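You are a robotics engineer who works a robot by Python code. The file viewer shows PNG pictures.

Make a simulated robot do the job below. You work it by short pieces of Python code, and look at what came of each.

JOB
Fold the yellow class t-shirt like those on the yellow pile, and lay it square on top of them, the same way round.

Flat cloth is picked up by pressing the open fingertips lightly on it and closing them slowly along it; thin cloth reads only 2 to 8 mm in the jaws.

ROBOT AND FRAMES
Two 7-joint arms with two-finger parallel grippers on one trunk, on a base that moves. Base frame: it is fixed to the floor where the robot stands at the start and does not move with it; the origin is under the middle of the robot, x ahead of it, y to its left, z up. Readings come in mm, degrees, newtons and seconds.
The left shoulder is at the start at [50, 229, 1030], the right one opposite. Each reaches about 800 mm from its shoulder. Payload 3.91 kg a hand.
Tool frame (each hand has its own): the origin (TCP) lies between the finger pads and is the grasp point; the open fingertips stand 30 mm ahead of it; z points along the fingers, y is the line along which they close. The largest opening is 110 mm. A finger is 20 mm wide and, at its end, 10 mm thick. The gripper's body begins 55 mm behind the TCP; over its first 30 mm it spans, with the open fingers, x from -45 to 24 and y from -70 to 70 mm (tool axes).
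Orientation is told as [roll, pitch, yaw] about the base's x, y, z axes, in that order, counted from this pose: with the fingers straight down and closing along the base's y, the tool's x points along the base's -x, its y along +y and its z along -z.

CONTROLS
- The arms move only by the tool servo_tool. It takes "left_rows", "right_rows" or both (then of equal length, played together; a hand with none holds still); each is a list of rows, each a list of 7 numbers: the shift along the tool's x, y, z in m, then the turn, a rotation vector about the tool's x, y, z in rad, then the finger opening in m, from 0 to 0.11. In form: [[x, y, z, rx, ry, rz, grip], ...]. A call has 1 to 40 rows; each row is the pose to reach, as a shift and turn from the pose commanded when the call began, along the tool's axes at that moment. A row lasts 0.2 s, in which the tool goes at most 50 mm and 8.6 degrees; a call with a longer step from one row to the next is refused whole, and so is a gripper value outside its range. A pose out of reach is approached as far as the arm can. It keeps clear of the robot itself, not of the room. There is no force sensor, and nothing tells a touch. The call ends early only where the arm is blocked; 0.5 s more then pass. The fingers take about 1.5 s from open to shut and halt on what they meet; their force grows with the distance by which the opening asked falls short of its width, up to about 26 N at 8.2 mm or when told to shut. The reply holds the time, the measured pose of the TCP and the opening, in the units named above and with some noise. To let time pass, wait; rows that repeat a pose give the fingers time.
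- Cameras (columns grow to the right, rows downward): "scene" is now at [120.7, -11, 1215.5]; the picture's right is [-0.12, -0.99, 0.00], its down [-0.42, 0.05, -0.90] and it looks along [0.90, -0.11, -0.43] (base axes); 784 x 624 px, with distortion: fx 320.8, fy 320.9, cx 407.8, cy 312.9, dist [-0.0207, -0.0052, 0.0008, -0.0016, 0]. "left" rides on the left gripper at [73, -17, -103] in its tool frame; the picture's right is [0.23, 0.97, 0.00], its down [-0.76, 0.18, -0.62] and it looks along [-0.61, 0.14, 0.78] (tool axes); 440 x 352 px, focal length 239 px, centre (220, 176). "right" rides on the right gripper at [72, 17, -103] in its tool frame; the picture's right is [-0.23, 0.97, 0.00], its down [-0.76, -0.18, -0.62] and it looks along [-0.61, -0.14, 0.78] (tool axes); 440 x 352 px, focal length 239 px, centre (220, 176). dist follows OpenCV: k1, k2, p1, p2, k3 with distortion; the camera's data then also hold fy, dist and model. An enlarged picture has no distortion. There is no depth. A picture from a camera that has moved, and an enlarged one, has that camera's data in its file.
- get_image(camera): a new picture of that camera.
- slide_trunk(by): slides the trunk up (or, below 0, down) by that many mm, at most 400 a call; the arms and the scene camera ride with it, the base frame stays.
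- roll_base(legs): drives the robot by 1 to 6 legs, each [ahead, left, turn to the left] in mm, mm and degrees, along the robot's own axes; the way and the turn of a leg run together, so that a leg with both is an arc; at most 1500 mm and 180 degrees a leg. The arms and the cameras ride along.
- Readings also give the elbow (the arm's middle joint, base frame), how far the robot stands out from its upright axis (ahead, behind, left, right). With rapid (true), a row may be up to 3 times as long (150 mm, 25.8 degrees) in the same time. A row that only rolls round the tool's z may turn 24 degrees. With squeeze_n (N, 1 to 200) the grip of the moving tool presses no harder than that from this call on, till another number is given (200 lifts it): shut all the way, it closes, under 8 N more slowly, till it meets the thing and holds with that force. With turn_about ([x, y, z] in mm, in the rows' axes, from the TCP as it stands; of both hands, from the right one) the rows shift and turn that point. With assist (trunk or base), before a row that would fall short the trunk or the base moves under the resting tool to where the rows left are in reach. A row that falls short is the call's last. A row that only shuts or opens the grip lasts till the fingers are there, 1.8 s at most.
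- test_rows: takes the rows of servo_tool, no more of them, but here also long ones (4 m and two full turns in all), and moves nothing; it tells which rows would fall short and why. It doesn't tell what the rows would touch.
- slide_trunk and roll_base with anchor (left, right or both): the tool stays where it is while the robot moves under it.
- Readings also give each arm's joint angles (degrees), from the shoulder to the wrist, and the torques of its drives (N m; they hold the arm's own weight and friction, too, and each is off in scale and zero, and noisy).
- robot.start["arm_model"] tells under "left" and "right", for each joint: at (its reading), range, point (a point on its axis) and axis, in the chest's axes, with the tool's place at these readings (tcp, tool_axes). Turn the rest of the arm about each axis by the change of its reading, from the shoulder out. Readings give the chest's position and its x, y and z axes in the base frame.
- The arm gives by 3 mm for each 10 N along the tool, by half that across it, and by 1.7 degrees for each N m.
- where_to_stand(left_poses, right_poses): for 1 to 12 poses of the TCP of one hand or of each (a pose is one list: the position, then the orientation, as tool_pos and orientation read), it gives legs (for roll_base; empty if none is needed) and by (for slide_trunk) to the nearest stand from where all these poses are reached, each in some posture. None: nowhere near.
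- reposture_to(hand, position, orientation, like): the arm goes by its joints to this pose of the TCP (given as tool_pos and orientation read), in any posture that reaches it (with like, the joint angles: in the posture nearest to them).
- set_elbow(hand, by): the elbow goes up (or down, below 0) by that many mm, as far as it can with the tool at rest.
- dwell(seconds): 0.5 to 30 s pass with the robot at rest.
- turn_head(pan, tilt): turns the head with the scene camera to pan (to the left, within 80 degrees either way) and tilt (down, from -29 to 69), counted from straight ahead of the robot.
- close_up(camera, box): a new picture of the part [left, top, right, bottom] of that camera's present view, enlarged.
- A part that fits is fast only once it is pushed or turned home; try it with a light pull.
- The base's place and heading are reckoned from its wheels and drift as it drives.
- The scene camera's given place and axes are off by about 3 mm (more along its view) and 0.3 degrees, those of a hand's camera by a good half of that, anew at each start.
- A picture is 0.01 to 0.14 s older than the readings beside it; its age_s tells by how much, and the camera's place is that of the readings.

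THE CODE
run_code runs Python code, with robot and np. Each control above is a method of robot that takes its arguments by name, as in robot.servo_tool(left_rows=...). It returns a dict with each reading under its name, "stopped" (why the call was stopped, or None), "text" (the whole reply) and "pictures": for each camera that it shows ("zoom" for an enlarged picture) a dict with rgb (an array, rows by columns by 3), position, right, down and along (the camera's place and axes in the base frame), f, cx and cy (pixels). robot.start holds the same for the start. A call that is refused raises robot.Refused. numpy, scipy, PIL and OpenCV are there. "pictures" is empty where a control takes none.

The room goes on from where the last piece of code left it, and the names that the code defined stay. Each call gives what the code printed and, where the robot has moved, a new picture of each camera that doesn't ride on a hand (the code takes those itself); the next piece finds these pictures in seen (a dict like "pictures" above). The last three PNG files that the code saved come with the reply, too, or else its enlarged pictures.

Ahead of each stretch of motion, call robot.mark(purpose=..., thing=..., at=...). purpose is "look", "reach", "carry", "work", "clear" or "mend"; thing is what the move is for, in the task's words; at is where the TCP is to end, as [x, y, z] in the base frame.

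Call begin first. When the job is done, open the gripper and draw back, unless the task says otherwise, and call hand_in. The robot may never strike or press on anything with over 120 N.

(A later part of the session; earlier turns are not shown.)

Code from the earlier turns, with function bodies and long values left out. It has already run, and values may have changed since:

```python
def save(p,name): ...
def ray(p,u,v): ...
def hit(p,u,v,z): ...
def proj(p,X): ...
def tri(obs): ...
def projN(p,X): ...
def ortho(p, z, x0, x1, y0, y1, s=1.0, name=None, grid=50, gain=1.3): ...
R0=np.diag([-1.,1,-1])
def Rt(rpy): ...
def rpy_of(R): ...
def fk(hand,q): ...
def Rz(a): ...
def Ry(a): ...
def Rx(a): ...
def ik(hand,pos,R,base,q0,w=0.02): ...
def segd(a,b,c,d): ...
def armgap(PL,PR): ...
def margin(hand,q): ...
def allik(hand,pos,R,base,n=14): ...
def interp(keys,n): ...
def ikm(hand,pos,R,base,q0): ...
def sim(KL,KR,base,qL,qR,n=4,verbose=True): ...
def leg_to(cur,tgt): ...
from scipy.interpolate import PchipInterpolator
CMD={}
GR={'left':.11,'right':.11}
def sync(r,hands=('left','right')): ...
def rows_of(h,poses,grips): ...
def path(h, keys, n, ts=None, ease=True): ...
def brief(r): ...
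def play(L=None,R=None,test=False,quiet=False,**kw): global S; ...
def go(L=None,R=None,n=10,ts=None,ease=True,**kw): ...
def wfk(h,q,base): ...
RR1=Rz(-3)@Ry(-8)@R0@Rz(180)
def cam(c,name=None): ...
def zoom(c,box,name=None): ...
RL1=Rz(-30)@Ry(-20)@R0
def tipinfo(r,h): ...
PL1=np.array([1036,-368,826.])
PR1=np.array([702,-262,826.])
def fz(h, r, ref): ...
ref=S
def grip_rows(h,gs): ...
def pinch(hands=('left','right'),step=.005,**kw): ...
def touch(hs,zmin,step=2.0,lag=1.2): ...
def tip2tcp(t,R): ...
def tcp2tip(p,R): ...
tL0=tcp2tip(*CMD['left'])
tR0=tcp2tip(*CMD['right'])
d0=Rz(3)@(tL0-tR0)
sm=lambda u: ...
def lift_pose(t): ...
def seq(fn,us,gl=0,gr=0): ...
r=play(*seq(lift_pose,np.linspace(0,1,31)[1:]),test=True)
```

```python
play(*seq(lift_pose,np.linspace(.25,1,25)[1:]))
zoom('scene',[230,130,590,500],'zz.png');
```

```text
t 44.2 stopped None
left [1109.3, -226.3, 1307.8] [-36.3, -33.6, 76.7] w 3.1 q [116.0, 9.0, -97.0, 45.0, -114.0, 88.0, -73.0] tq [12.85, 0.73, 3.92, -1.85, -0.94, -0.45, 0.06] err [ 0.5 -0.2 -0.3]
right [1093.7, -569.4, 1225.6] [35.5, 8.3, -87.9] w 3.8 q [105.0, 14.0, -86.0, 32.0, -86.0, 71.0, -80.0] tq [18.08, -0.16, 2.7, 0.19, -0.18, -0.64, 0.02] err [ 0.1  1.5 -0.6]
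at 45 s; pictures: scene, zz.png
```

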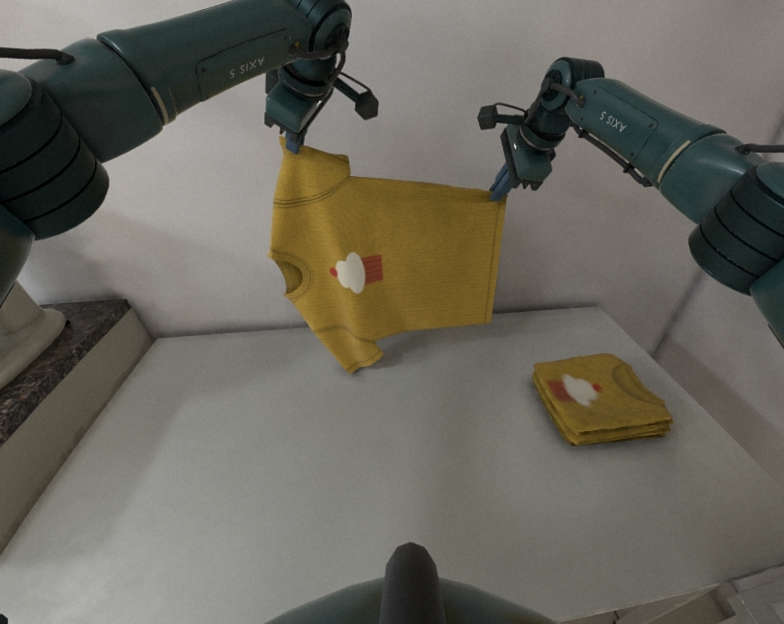

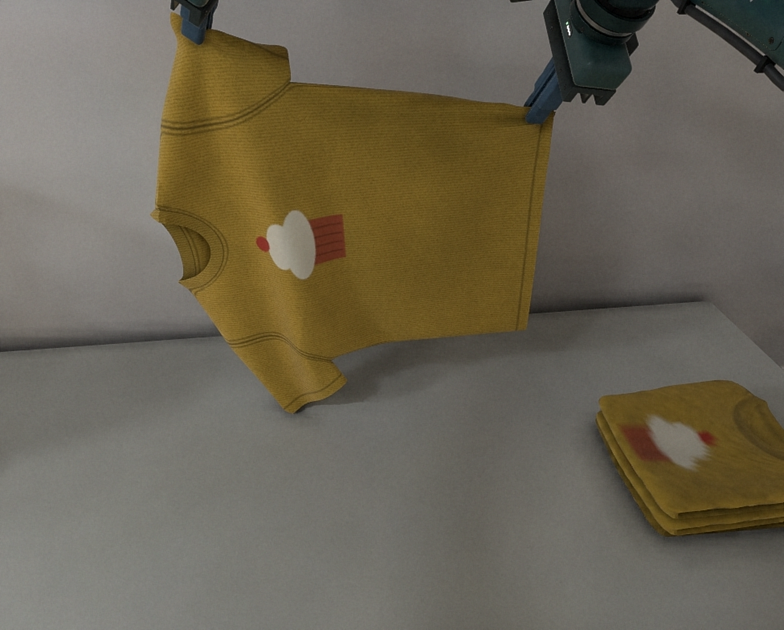

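```python
s3=seen['scene']
a=zoom('scene',[310,305,410,385],'zz.png')
print(hit(s3,351,373,785),hit(s3,382,354,785))
def hitx(p,u,v,x):
    o,d=ray(p,u,v); return o+d*(x-o[0])/d[0]
for nm,uv in {'tip':(351,373),'slv lo':(382,354),'hem lo':(491,322),'neck':(285,295)}.items(): print(nm,[hitx(s3,*uv,x).round() for x in (1080,1120,1150)])
lc=cam('left','lb.png'); rc=cam('right','rb.png')
print(tcp2tip(*CMD['left']),tcp2tip(*CMD['right']))
```

```text
[1096.64339857 -258.8030699   785.        ] [1152.15248825 -342.36522661  785.        ]
tip [array([1080., -260.,  802.]), array([1120., -257.,  761.]), array([1150., -255.,  730.])]
slv lo [array([1080., -338.,  853.]), array([1120., -340.,  815.]), array([1150., -342.,  787.])]
hem lo [array([1080., -600.,  914.]), array([1120., -621.,  881.]), array([1150., -637.,  856.])]
neck [array([1080., -157., 1038.]), array([1120., -146., 1014.]), array([1150., -138.,  996.])]
[1129.15879234 -217.23983142 1288.        ] [1110.84120766 -566.76016858 1202.        ]
at 45 s; pictures: zz.png, lb.png, rb.png
```

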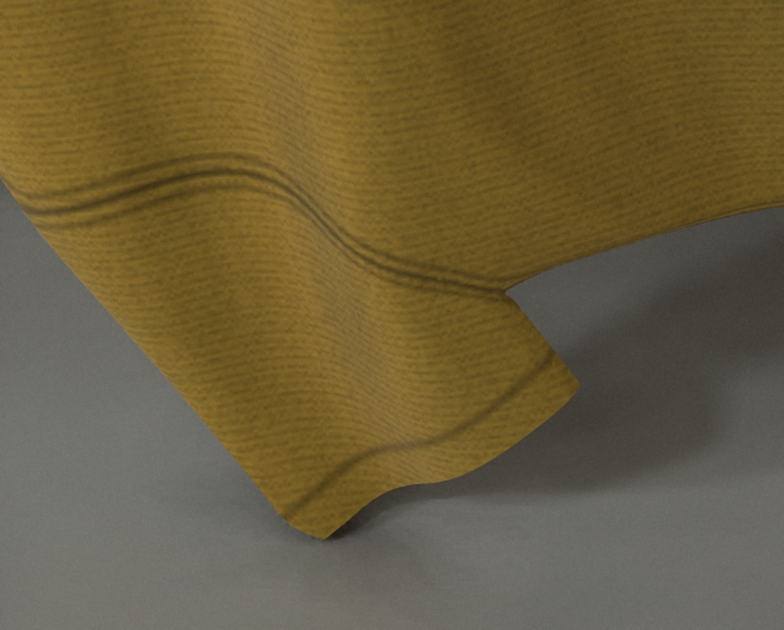

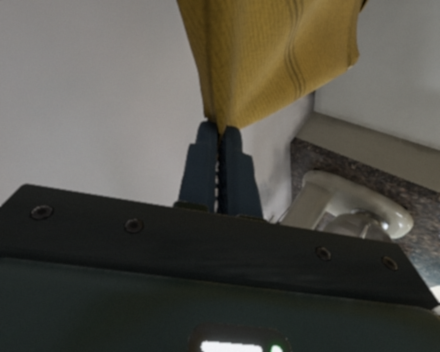

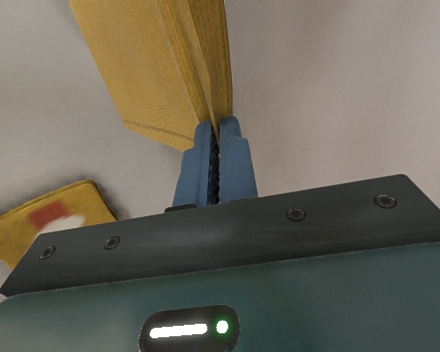

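```python
nn=np.array([np.cos(np.radians(-3)),np.sin(np.radians(-3)),0]); aa=np.array([-nn[1],nn[0],0])
tL1=tcp2tip(*CMD['left']); tR1=tcp2tip(*CMD['right'])
drop=PchipInterpolator([0,45,120,449],[0,6,62,385])
def lay_pose(d):
    T=Ry(-35+45*d/449)@Rz(90); RL=T@RL1; RR=T@RR1
    off=-nn*d-np.array([0,0,float(drop(d))])
    return (tip2tcp(tL1+off,RL),RL),(tip2tcp(tR1+off,RR),RR)
r=play(*seq(lay_pose,np.linspace(0,449,26)[1:]),test=True)
robot.mark(purpose='work',thing='yellow class t-shirt: lay it face down',at=lay_pose(449)[0][0].tolist())
play(*seq(lay_pose,[8,22,40,60,80,100,120,140,160,175]))
zoom('scene',[230,180,590,500],'zz.png');
```

```text
every row is in reach
t 47.4 stopped None
left [940.9, -216.6, 1204.6] [-17.1, -28.0, 67.0] w 3.1 q [120.0, 27.0, -101.0, 94.0, -95.0, 101.0, -46.0] tq [10.91, -0.09, 5.95, -2.47, -0.73, 0.32, 0.04] err [-0.1  0.4 -0.2]
right [927.0, -560.6, 1120.8] [17.7, 8.7, -90.5] w 3.5 q [102.0, 42.0, -92.0, 88.0, -85.0, 78.0, -51.0] tq [14.61, -1.89, 5.9, -1.29, -0.21, -0.23, -0.03] err [ 0.   1.2 -0.9]
at 48 s; pictures: scene, zz.png
```

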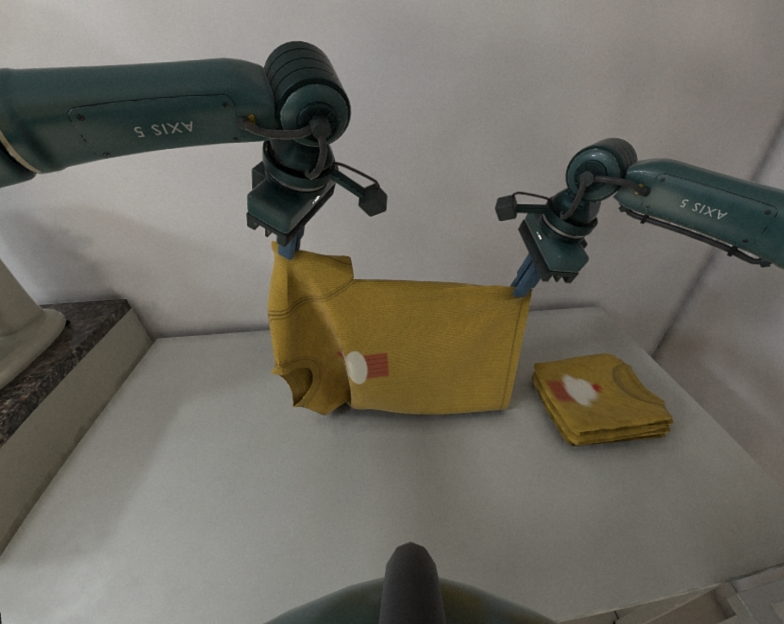

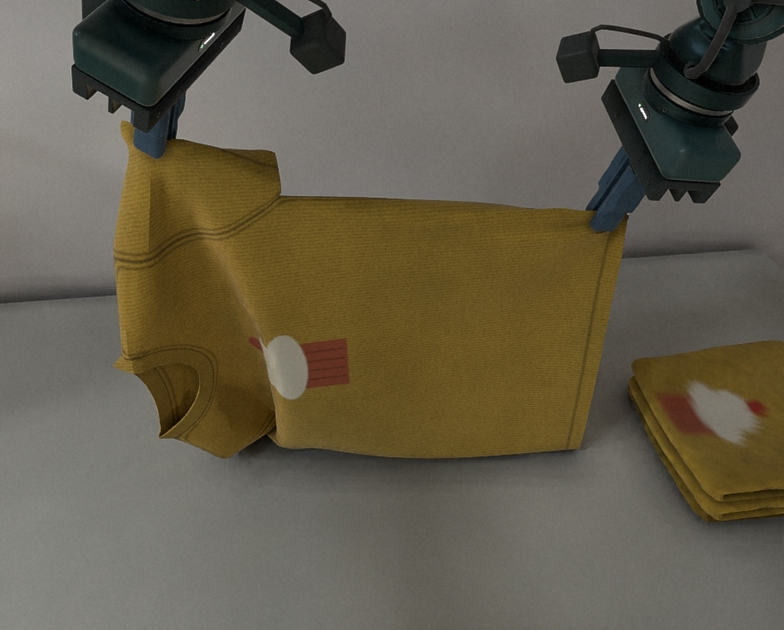

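```python
lc=cam('left','lb.png'); rc=cam('right','rb.png'); zoom('scene',[260,330,400,440],'zz.png');
```

```text
at 50 s; pictures: lb.png, rb.png, zz.png
```

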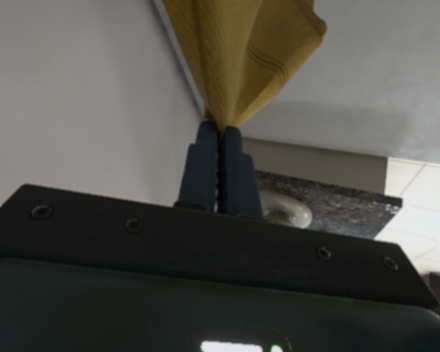

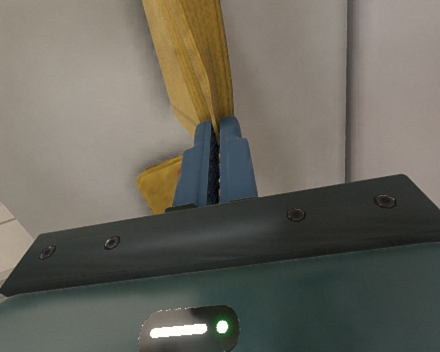

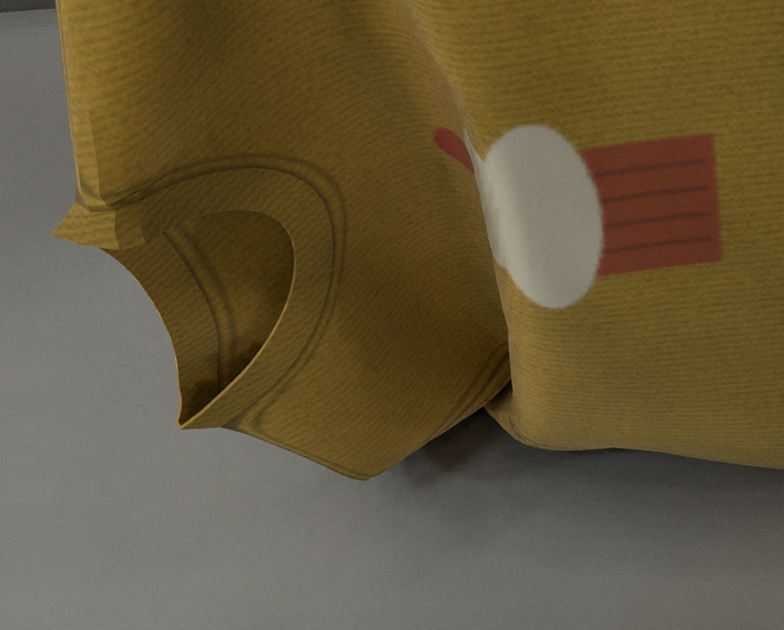

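```python
play(*seq(lay_pose,np.r_[185,np.linspace(200,430,13),442,449]))
zoom('scene',[200,330,600,624],'zz.png'); lc=cam('left','lb.png'); rc=cam('right','rb.png')
```

```text
t 53.5 stopped None
left [680.5, -202.6, 931.4] [8.9, -15.0, 57.1] w 3.1 q [91.0, 26.0, -113.0, 132.0, -97.0, 88.0, -5.0] tq [8.34, 0.6, 4.98, 1.24, 0.26, 0.38, -0.04] err [-0.1  0.  -0.3]
right [667.0, -546.7, 846.4] [-10.0, 7.5, -94.4] w 3.5 q [76.0, 58.0, -111.0, 120.0, -101.0, 65.0, -33.0] tq [8.73, 0.45, 3.99, 1.68, 0.18, 0.03, 0.02] err [-0.4  0.7  0.1]
at 54 s; pictures: scene, zz.png, lb.png, rb.png
```

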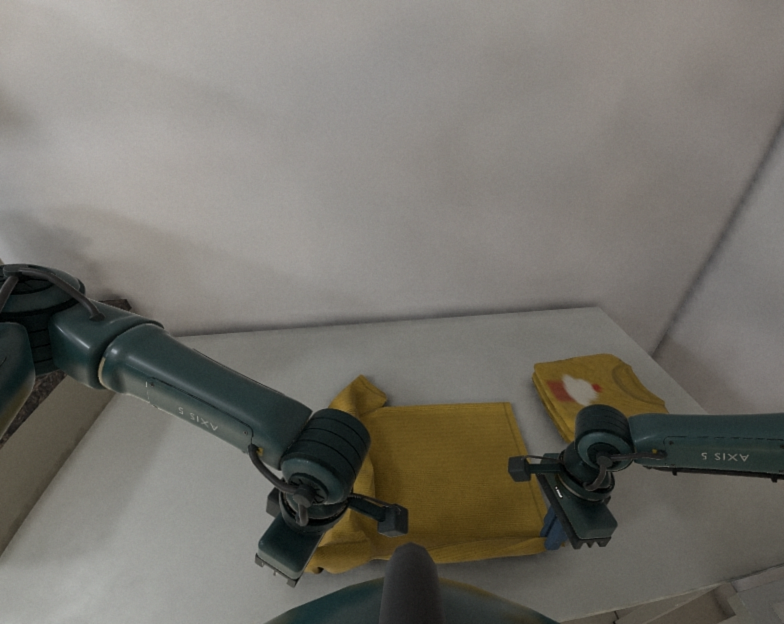

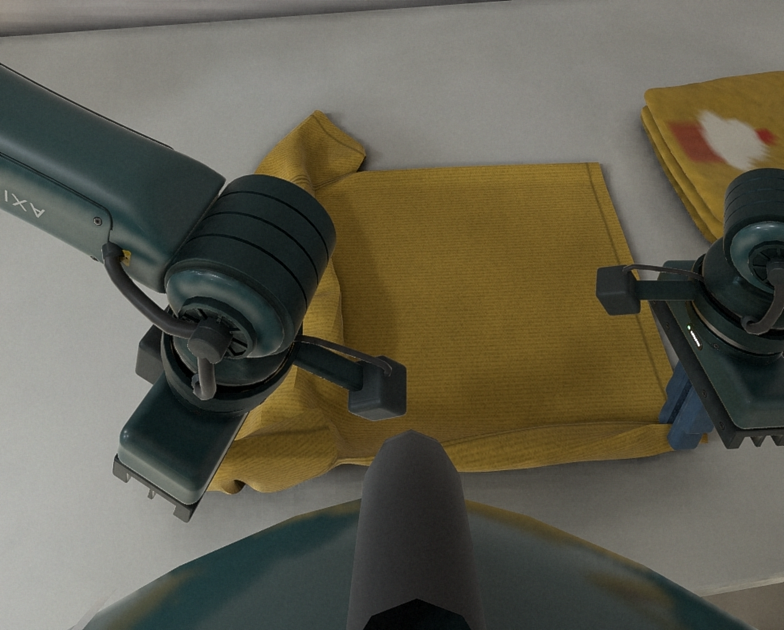

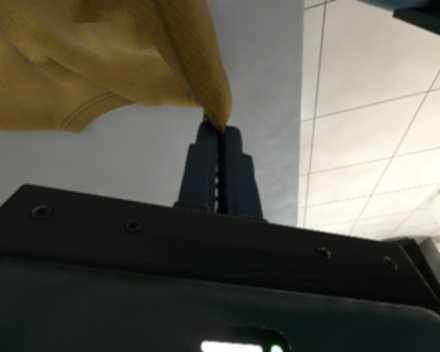

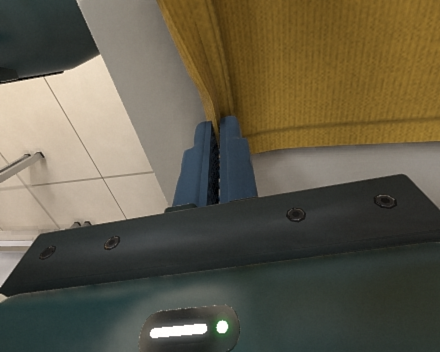

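```python
s4=seen['scene']; a=zoom('scene',[270,360,570,600])
ortho(a,788,620,1120,-640,-20,1.5,'o1.png')
ortho(lc,788,620,920,-300,0,2.5,'o2.png',gain=1.8)
zoom('left',[0,0,260,200],'lb.png');
```

```text
at 54 s; pictures: o1.png, o2.png, lb.png
```

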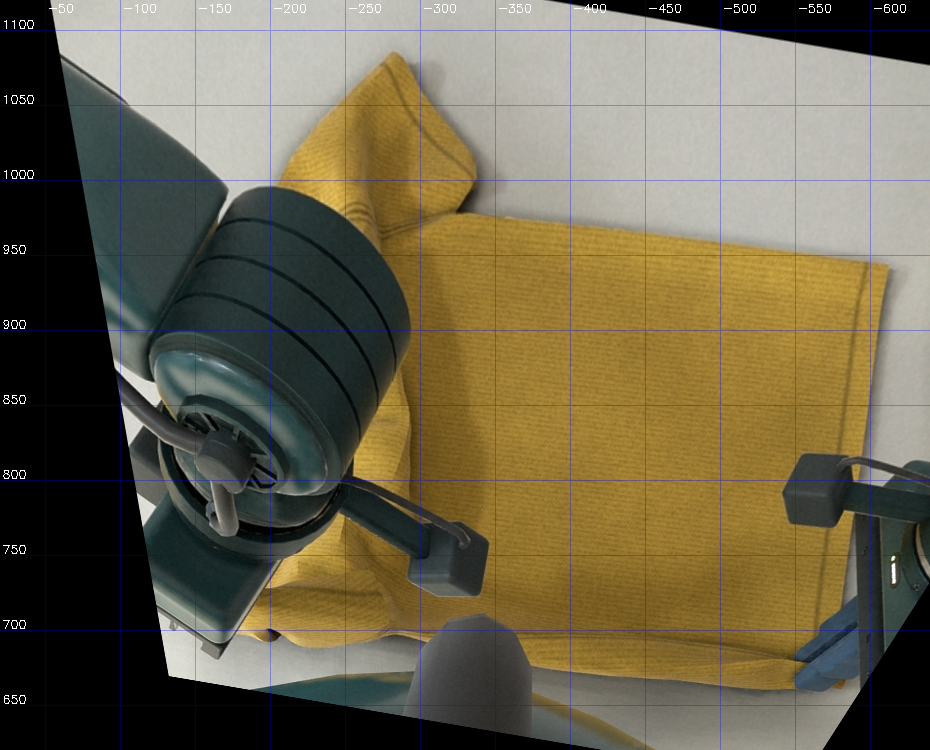

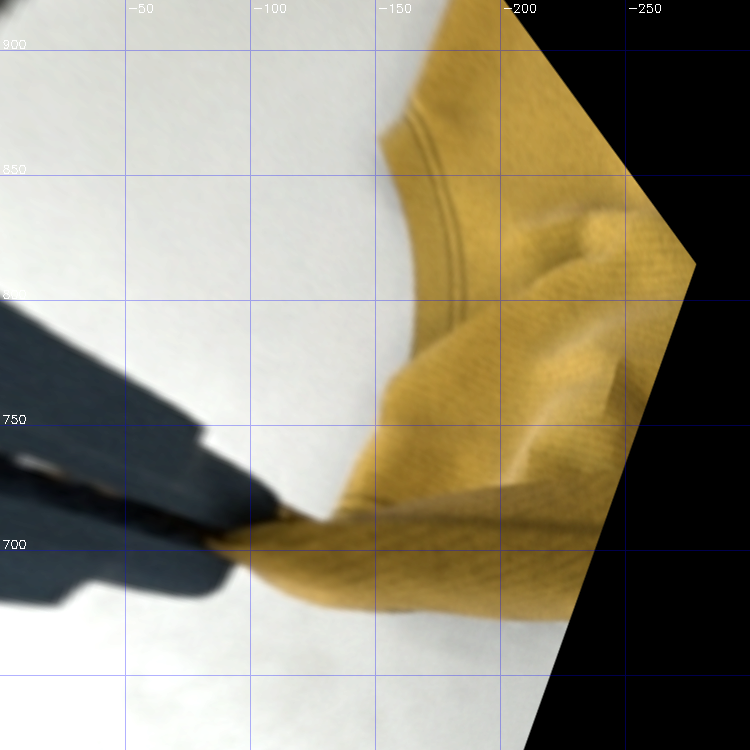

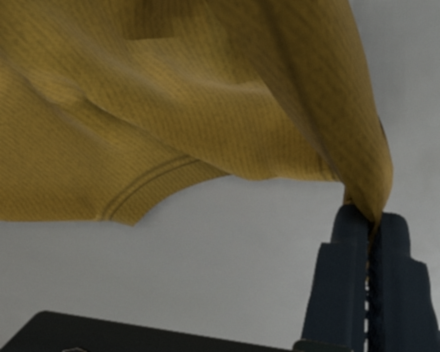

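```python
robot.mark(purpose='work',thing='yellow class t-shirt: draw it smooth',at=(CMD['left'][0]+[0,-55,-8]).tolist())
go(L=[(CMD['left'][0]+[-4,-55,-8],CMD['left'][1],0)],R=[(CMD['right'][0]+[0,-57,-4],CMD['right'][1],0)],n=6)
a=zoom('scene',[270,360,600,624]); lc=cam('left')
ortho(a,788,620,1120,-700,-80,1.5,'o1.png')
ortho(lc,788,620,920,-350,-50,2.5,'o2.png',gain=1.8);
```

```text
t 55.5 stopped None
left [676.4, -257.5, 923.1] [9.0, -15.1, 57.1] w 3.1 q [90.0, 14.0, -112.0, 123.0, -94.0, 88.0, -2.0] tq [8.29, 0.42, 5.22, 1.31, 0.07, 0.25, 0.03] err [-0.2  0.1 -0.6]
right [667.5, -603.8, 842.1] [-10.1, 7.5, -94.4] w 3.5 q [77.0, 66.0, -112.0, 117.0, -98.0, 64.0, -45.0] tq [8.99, 1.42, 4.17, 2.08, -0.03, 0.18, 0.08] err [ 0.1  0.6 -0.2]
at 56 s; pictures: scene, o1.png, o2.png
```

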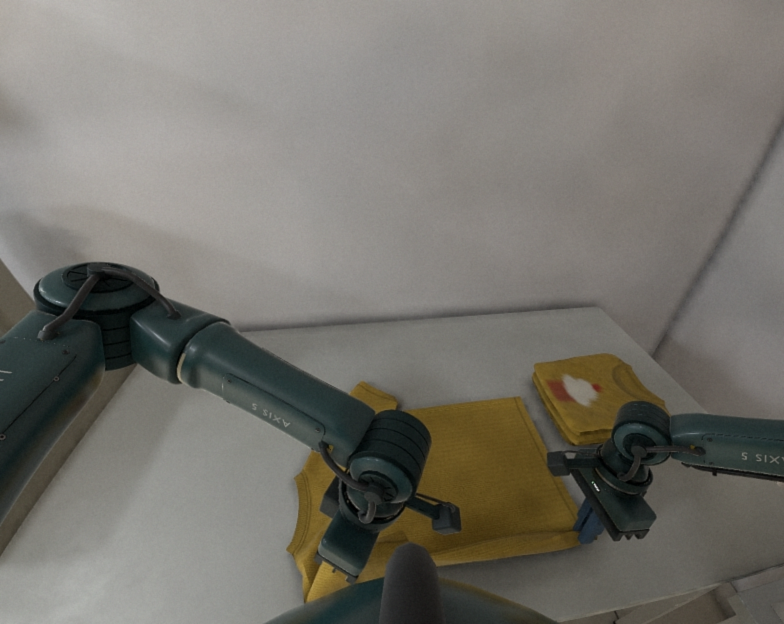

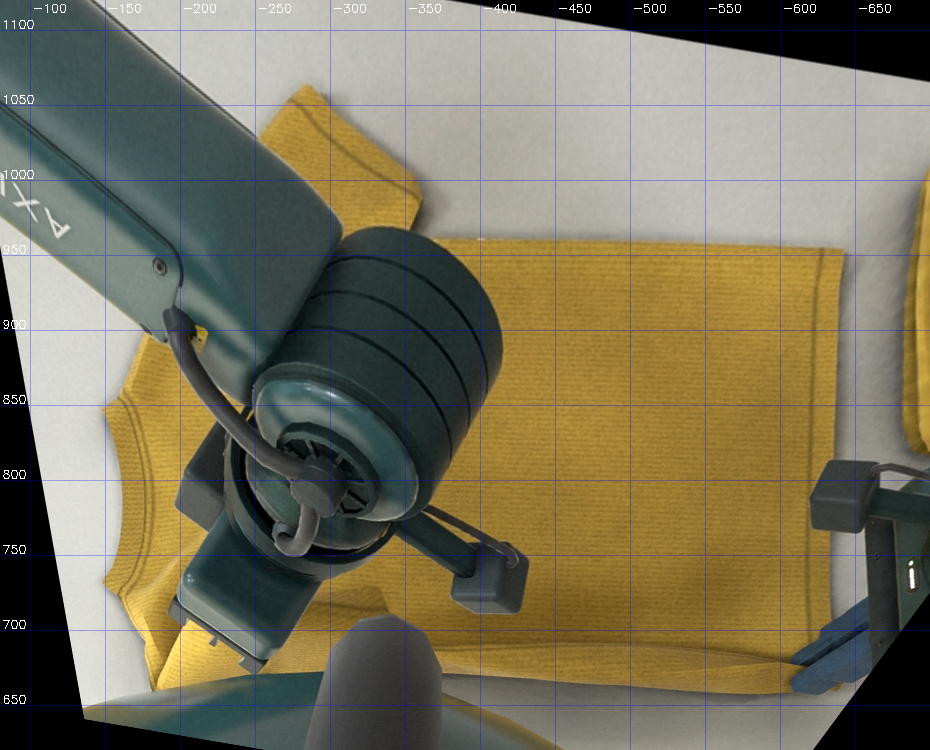

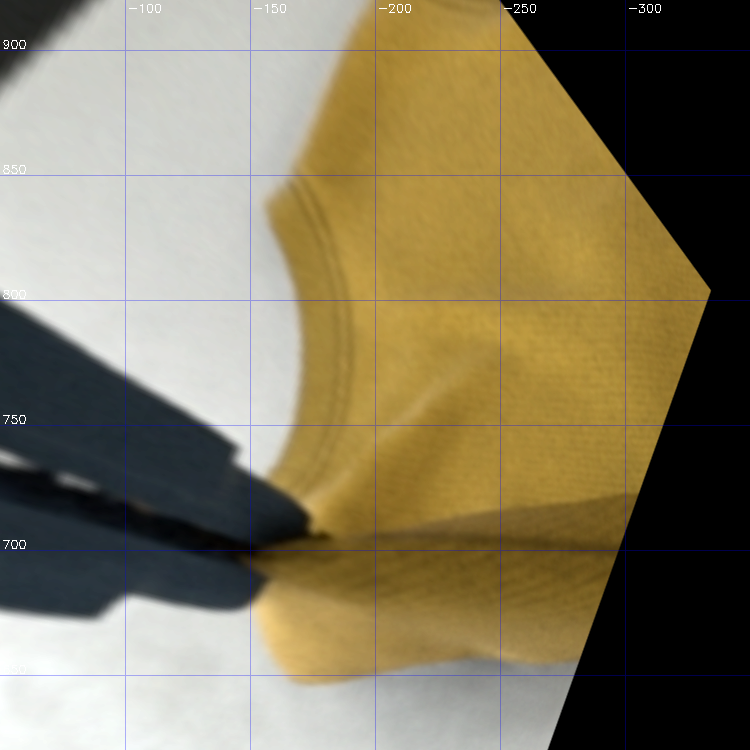

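```python
RLf=Rz(90)@RL1; RRf=Rz(91)@RR1
def K(tip,R,g=0): return (tip2tcp(tip,R),R,g)
print(tcp2tip(*CMD['left']),tcp2tip(*CMD['right']))
KL=[K([735,-253,899],Ry(12)@RLf),K([790,-255,860],Ry(8)@RLf),K([814,-256,796],RLf)]
KR=[K([680,-600,827],Ry(12)@RRf),K([705,-601,819],Ry(8)@RRf),K([720,-601,796],RRf)]
r=go(L=KL,R=KR,n=13,test=True)
if 'every row' in r['text']:
    robot.mark(purpose='work',thing='yellow class t-shirt: fold the near side in',at=KL[-1][0].tolist())
    go(L=KL,R=KR,n=13)
    a=zoom('scene',[270,360,600,624]); lc=cam('left','lb.png'); rc=cam('right','rb.png')
    ortho(a,790,620,1120,-700,-80,1.5,'o1.png')
```

```text
[ 676.77413124 -248.74098706  895.        ] [ 662.45654655 -600.26132423  813.        ]
every row is in reach
t 58.7 stopped None
left [809.3, -265.4, 823.8] [0.0, -20.0, 59.8] w 3.1 q [82.0, 14.0, -120.0, 97.0, -111.0, 79.0, -19.0] tq [9.95, 0.46, 5.3, 1.19, -0.1, 0.32, 0.06] err [ 0.4 -0.5 -0.4]
right [719.8, -604.7, 825.7] [0.0, 8.3, -91.8] w 3.5 q [75.0, 62.0, -110.0, 111.0, -104.0, 56.0, -46.0] tq [8.92, 1.72, 4.19, 2.05, -0.12, -0.19, 0.06] err [-0.1  0.5 -0. ]
at 59 s; pictures: scene, lb.png, rb.png, o1.png
```

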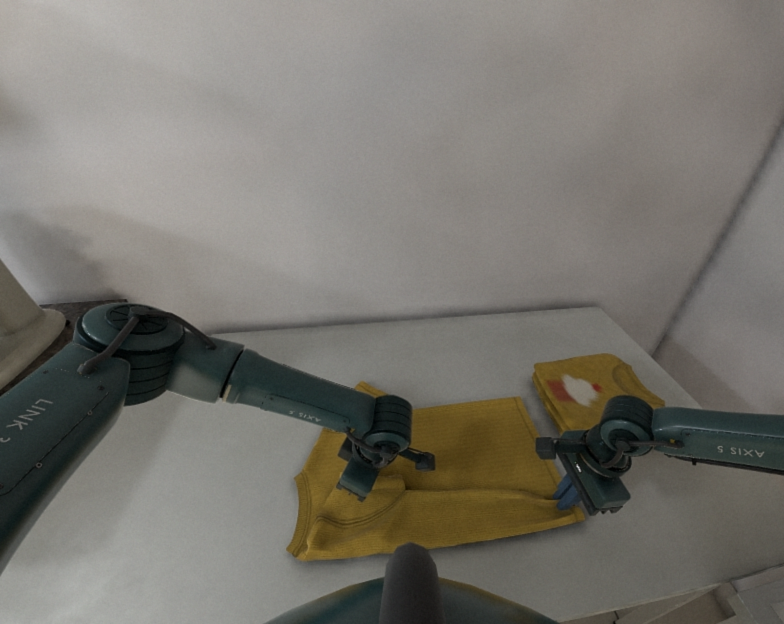

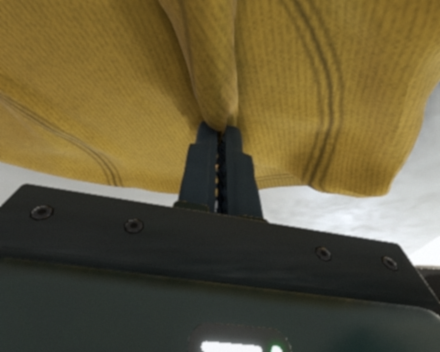

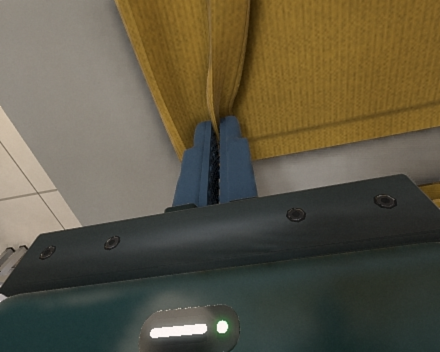

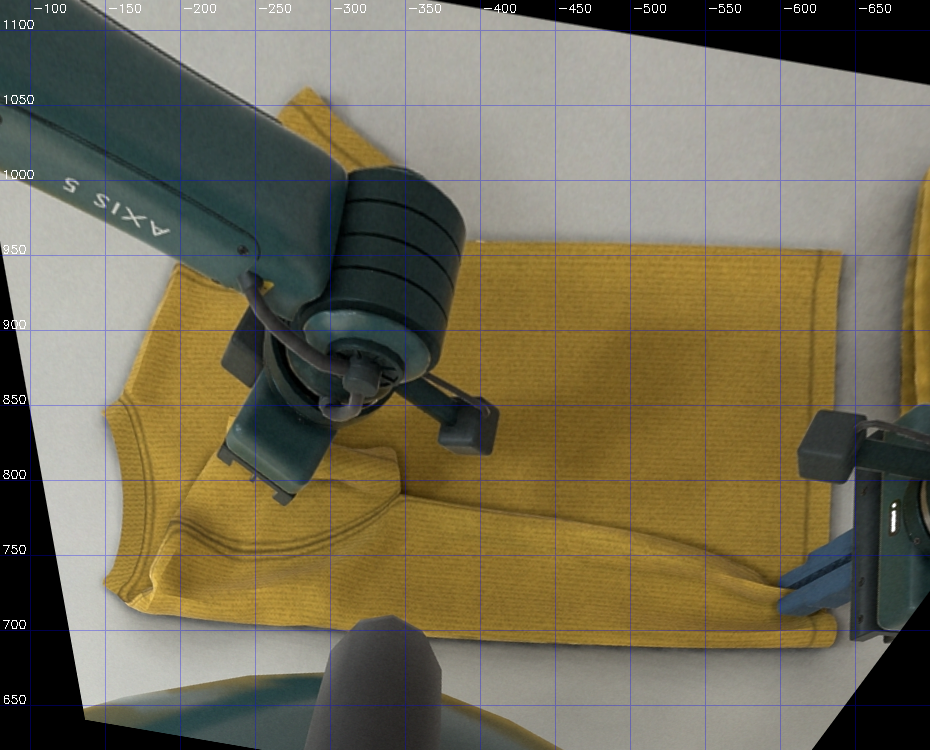

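```python
KL=[K([795,-255,815],RLf),K([781,-255,798],RLf)]
KR=[K([708,-601,806],RRf),K([700,-601,797],RRf)]
go(L=KL,R=KR,n=6)
a=zoom('scene',[270,360,600,624]); lc=cam('left','lb.png'); rc=cam('right','rb.png')
ortho(a,790,620,1120,-700,-80,1.5,'o1.png');
```

```text
t 60.3 stopped None
left [775.9, -263.4, 825.9] [0.1, -20.0, 59.9] w 3.1 q [81.0, 13.0, -120.0, 103.0, -112.0, 81.0, -12.0] tq [9.41, 0.35, 5.27, 1.47, -0.2, 0.26, 0.09] err [ 0.   0.5 -0.3]
right [700.2, -604.1, 826.8] [0.0, 8.3, -91.8] w 3.5 q [74.0, 65.0, -110.0, 115.0, -107.0, 56.0, -44.0] tq [8.57, 1.27, 4.21, 1.92, -0.02, -0.03, 0.0] err [0.3 1.1 0.1]
at 60 s; pictures: scene, lb.png, rb.png, o1.png
```

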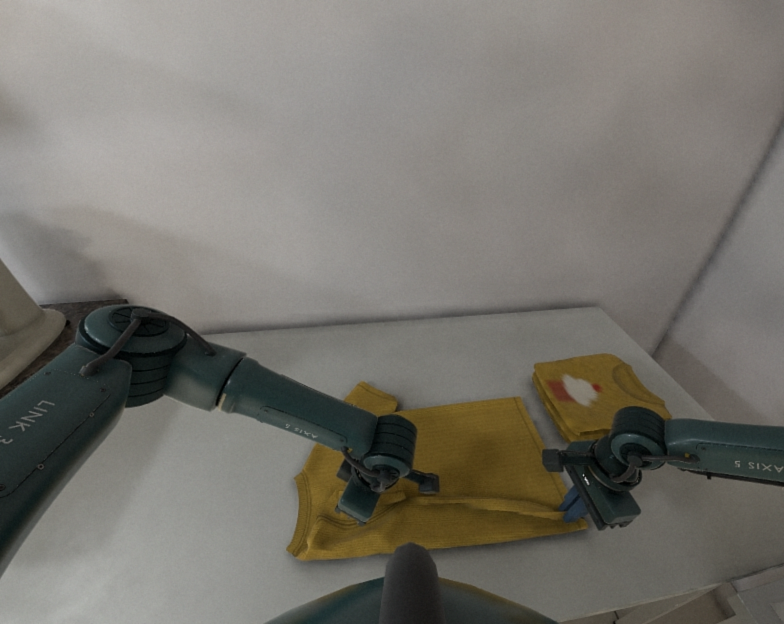

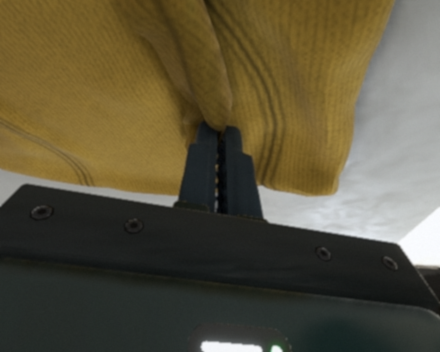

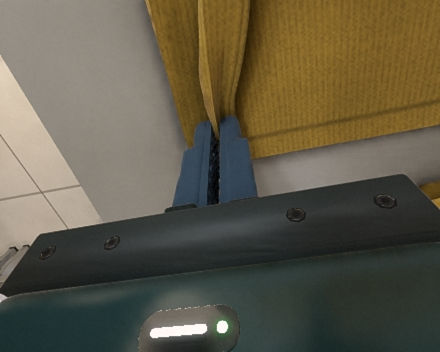

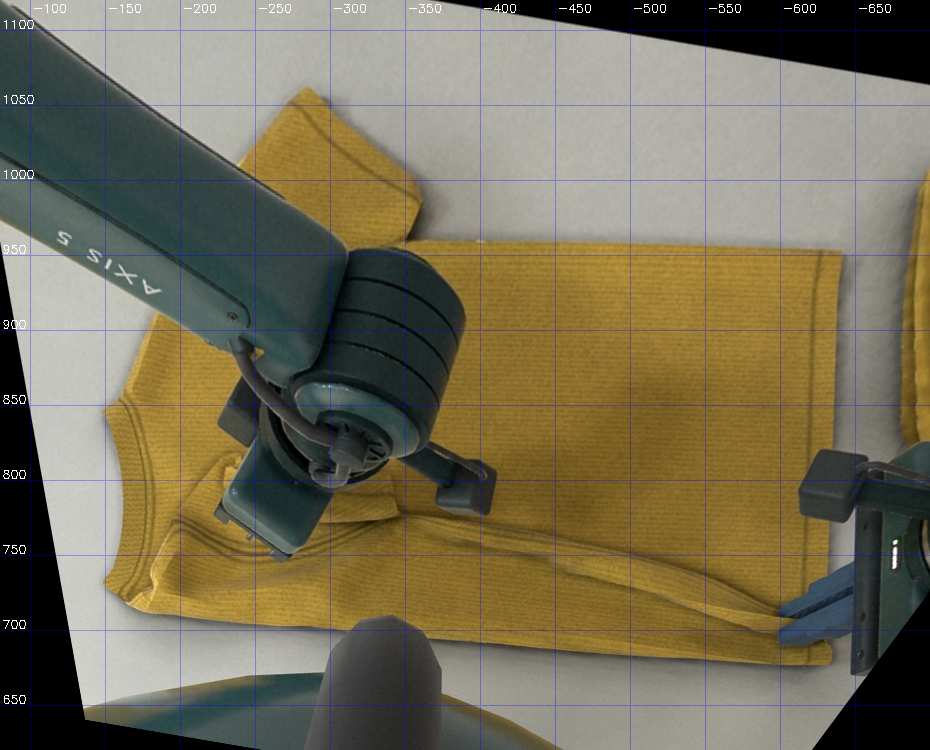

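```python
robot.mark(purpose='mend',thing='near side fold of the yellow t-shirt',at=tip2tcp([782,-256,798],RLf).tolist())
KL=[K([765,-255,850],RLf),K([715,-254,885],Ry(6)@RLf),K([672,-254,880],Ry(8)@RLf)]
KR=[K([700,-601,803],RRf),K([692,-601,812],RRf),K([682,-601,814],RRf)]
go(L=KL,R=KR,n=9,quiet=True)
a=zoom('scene',[270,360,600,624]); ortho(a,790,620,1120,-700,-80,1.5,'o2.png')
KL=[K([725,-255,873],Ry(8)@RLf),K([765,-256,840],Ry(4)@RLf),K([783,-256,797],RLf)]
KR=[K([690,-601,813],RRf),K([697,-601,806],RRf),K([701,-601,796],RRf)]
go(L=KL,R=KR,n=10)
a=zoom('scene',[270,360,600,624]); lc=cam('left','lb.png')
ortho(a,790,620,1120,-700,-80,1.5,'o1.png');
```

```text
t 65.6 stopped None
left [778.4, -264.3, 824.7] [-0.1, -20.1, 60.0] w 3.1 q [81.0, 13.0, -120.0, 103.0, -112.0, 81.0, -13.0] tq [9.41, -0.26, 5.28, 1.29, -0.08, 0.32, -0.01] err [ 0.5  0.6 -0.5]
right [701.0, -605.3, 825.2] [0.0, 8.2, -91.8] w 3.5 q [75.0, 65.0, -111.0, 115.0, -106.0, 56.0, -44.0] tq [8.66, 1.41, 3.9, 2.15, -0.05, -0.1, 0.03] err [ 0.1 -0.1 -0.5]
at 66 s; pictures: scene, o2.png, lb.png, o1.png
```

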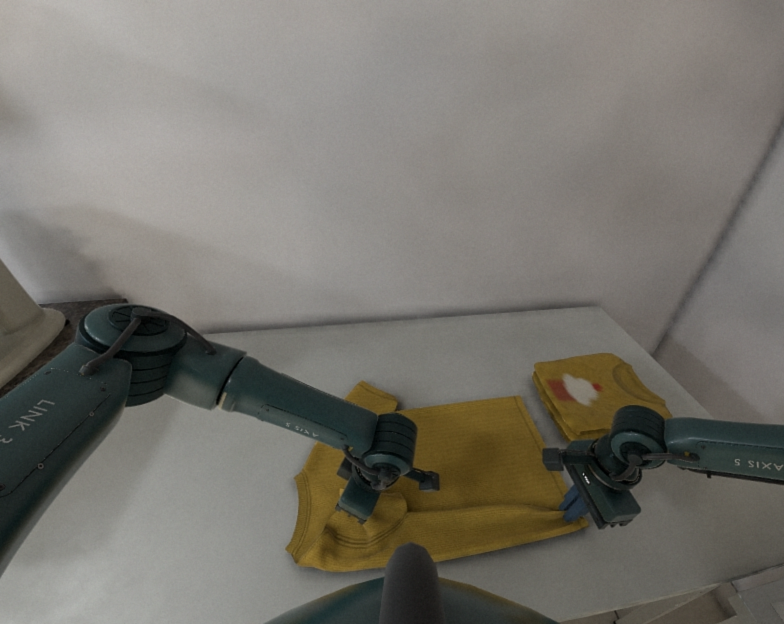

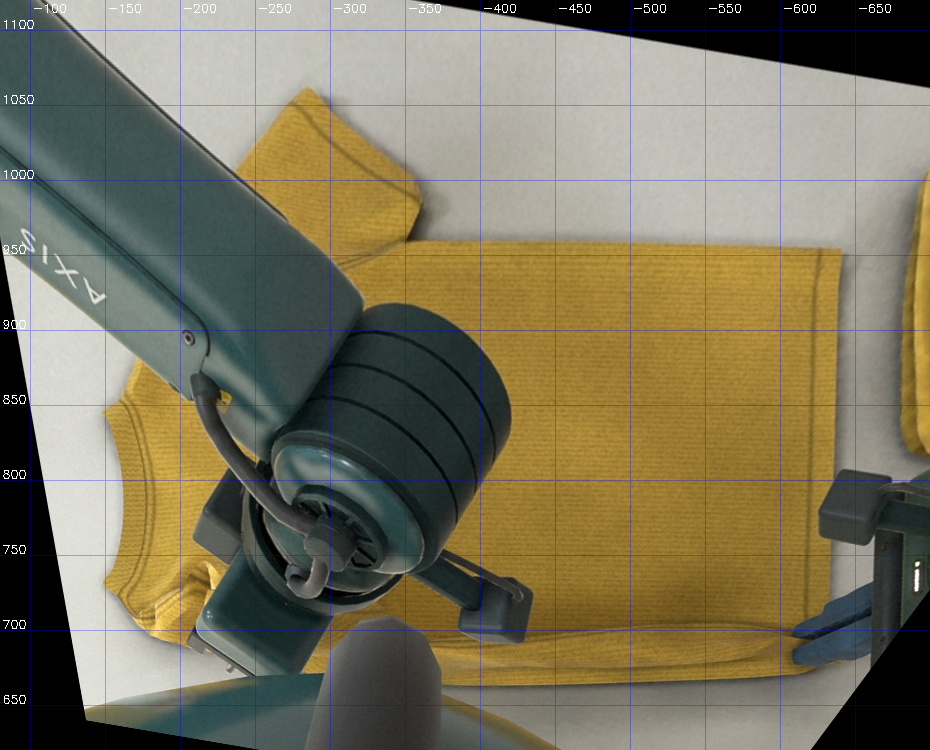

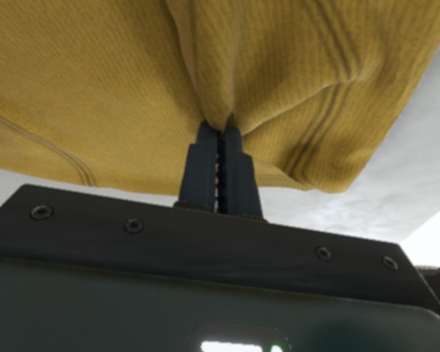

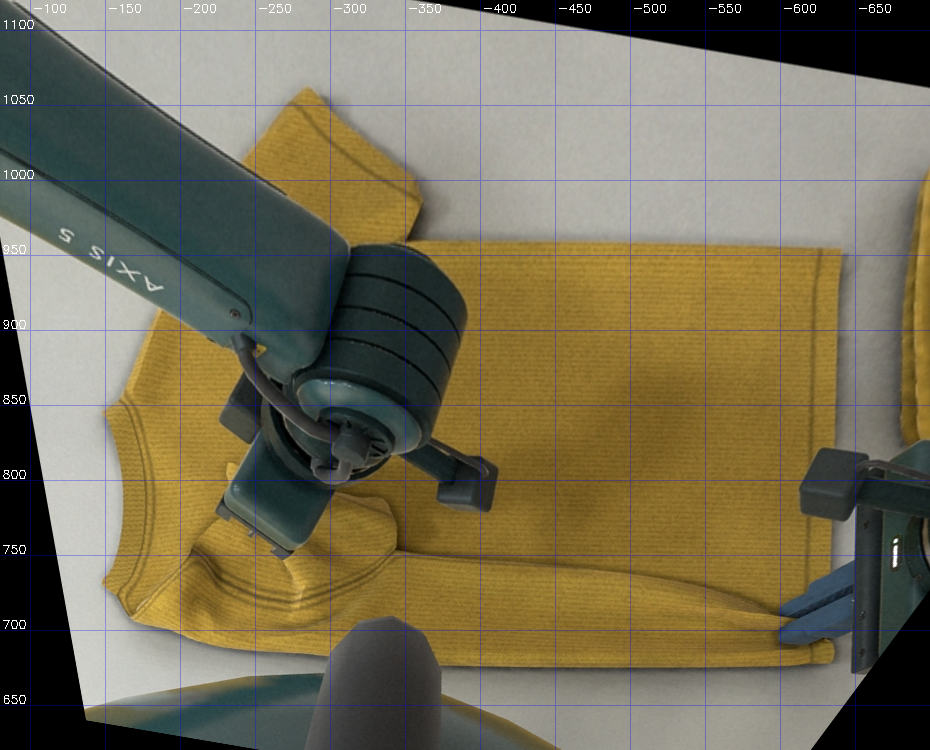

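```python
robot.mark(purpose='clear',thing='near side of the yellow t-shirt',at=[830,-270,900])
uL=np.array([.866,-.5,0]); uR=nn
tL=np.array([791,-256,795.]); tR=np.array([703,-601,794.])
go(L=[K(tL,RLf,0),K(tL+uL*22,RLf,.047),K(tL+uL*34+[0,0,35],RLf,.05),K(tL+uL*50+[20,0,80],RLf,.05)],
   R=[K(tR,RRf,0),K(tR+uR*22,RRf,.047),K(tR+uR*34+[0,0,35],RRf,.05),K(tR+uR*70+[0,0,80],RRf,.05)],n=14,ts=[.14,.64,.82,1],ease=False)
a=zoom('scene',[270,360,600,624]); lc=cam('left','lb.png'); rc=cam('right','rb.png')
ortho(a,790,620,1120,-700,-80,1.5,'o1.png');
```

```text
t 69.0 stopped None
left [849.3, -288.9, 903.1] [0.0, -20.1, 60.0] w 50.4 q [89.0, 13.0, -112.0, 94.0, -102.0, 85.0, -26.0] tq [10.75, -0.03, 5.55, 0.43, -0.33, 0.3, 0.11] err [ 0.1  1.  -0.1]
right [773.5, -608.3, 904.1] [0.0, 7.7, -91.6] w 50.0 q [84.0, 60.0, -105.0, 108.0, -93.0, 67.0, -50.0] tq [11.03, -0.3, 5.35, 0.66, 0.01, -0.12, 0.05] err [0.7 0.5 0.4]
at 69 s; pictures: scene, lb.png, rb.png, o1.png
```

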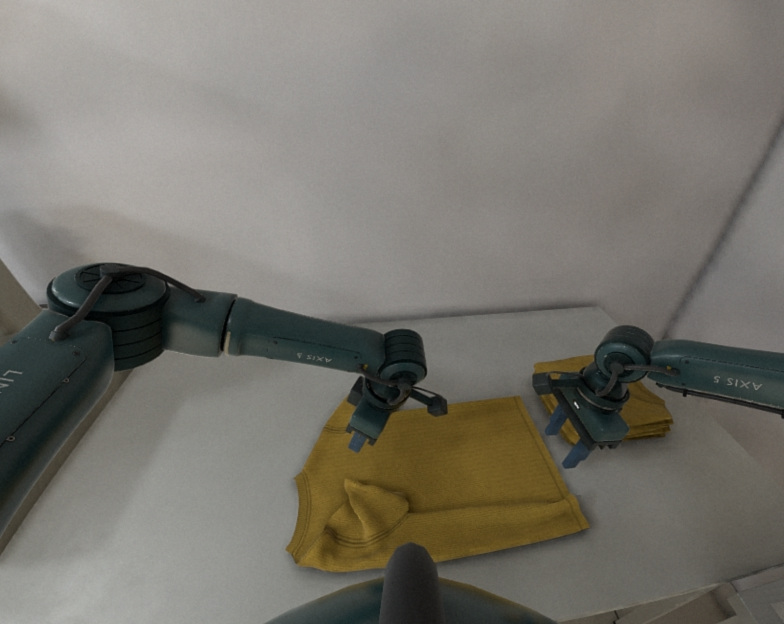

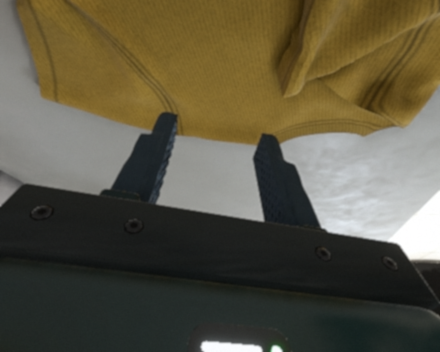

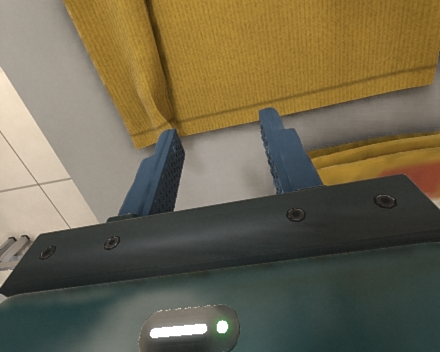

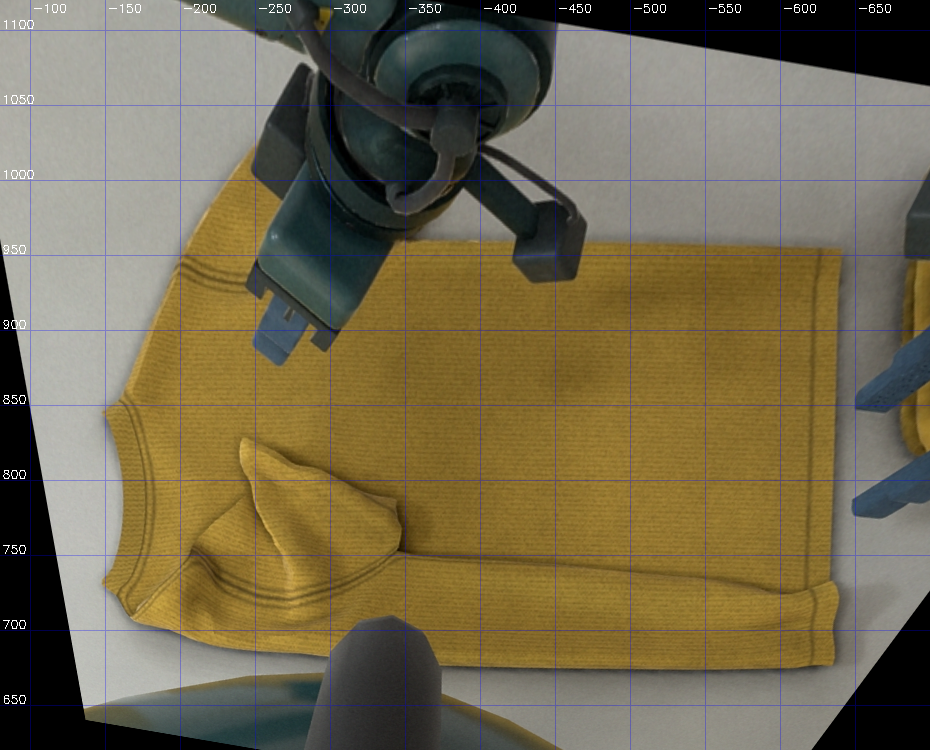

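```python
a1=zoom('scene',[280,460,430,580],'zz.png'); l1=zoom('left',[250,0,440,150],'lb.png'); r1=zoom('right',[60,10,240,160],'rb.png')
```

```text
at 69 s; pictures: zz.png, lb.png, rb.png
```

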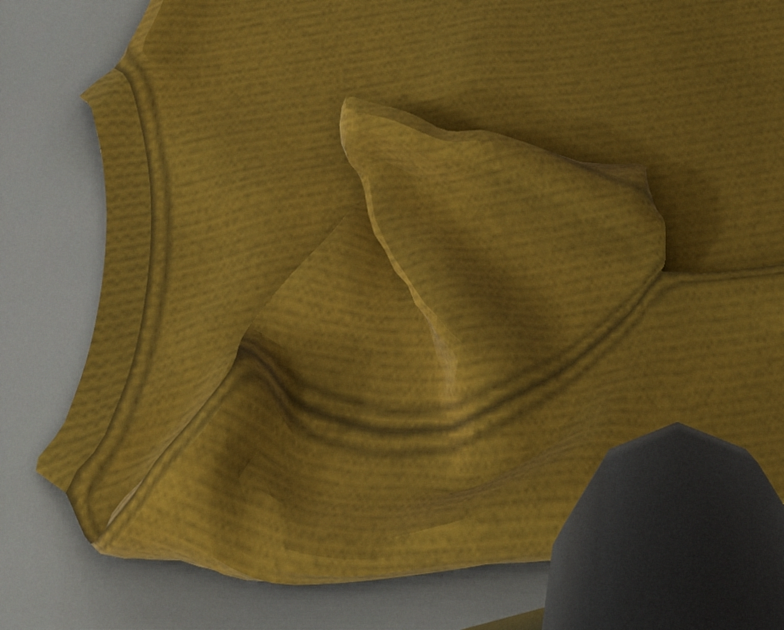

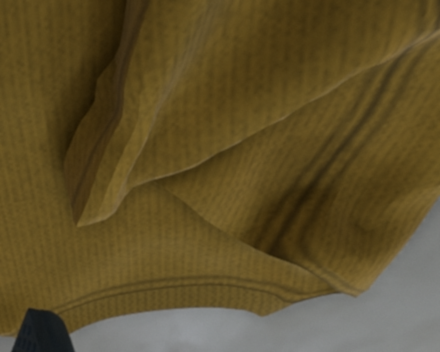

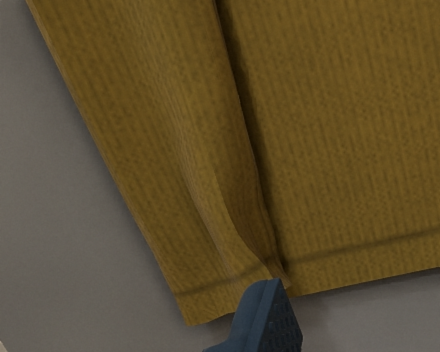

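```python
print('tip',tri([(a1,347,100),(l1,79,224)]))
print('bump',tri([(a1,243,342),(l1,262,248)]))
print('neck pt',tri([(a1,38,467),(l1,262,315)]))
print('shoulder corner',tri([(a1,97,546),(l1,357,294)]))
print('crease',tri([(a1,455,415),(l1,425,42)]))
print('seam in',tri([(a1,345,216),(l1,160,188)]))
```

```text
tip (array([ 815.4, -245.2,  809.1]), [1.8, 1.8])
bump (array([ 749.3, -211.1,  801.5]), [1.3, 1.3])
neck pt (array([ 734.3, -146. ,  780.9]), [0.2, 0.2])
shoulder corner (array([ 705.6, -170. ,  795.9]), [0.7, 0.7])
crease (array([ 719.2, -276. ,  799. ]), [1.9, 1.9])
seam in (array([ 785.3, -242.1,  793.5]), [1.0, 1.0])
at 69 s; pictures: none, as the robot has not moved
```

```python
RLm=Rz(66)@Ry(-10)@R0
RR2=Rz(88.5)@Ry(-8)@R0@Rz(180)
robot.mark(purpose='mend',thing='tucked sleeve tip of the yellow t-shirt',at=tip2tcp([812,-254,793],RLm).tolist())
go(L=[K([818,-257,835],RLm,.04),K([813,-254,815],RLm,.04)],R=[K([860,-610,870],RR2,.04),K([928,-615,850],RR2,.04)],n=7)
lc=cam('left'); l2=zoom('left',[130,20,330,180],'lb.png'); rc=cam('right','rb.png')
```

```text
t 71.1 stopped None
left [811.0, -257.9, 844.3] [-0.1, -10.0, 65.8] w 40.2 q [82.0, 22.0, -114.0, 102.0, -108.0, 75.0, -19.0] tq [10.11, 0.01, 5.82, 1.19, -0.08, 0.19, 0.05] err [ 0.1  0.9 -0.2]
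right [927.7, -618.4, 879.0] [0.0, 8.0, -91.4] w 39.9 q [80.0, 34.0, -100.0, 61.0, -82.0, 70.0, -73.0] tq [16.38, 0.6, 4.55, -0.04, -0.07, -0.12, 0.07] err [-0.2  0.8 -0.7]
at 71 s; pictures: scene, lb.png, rb.png
```

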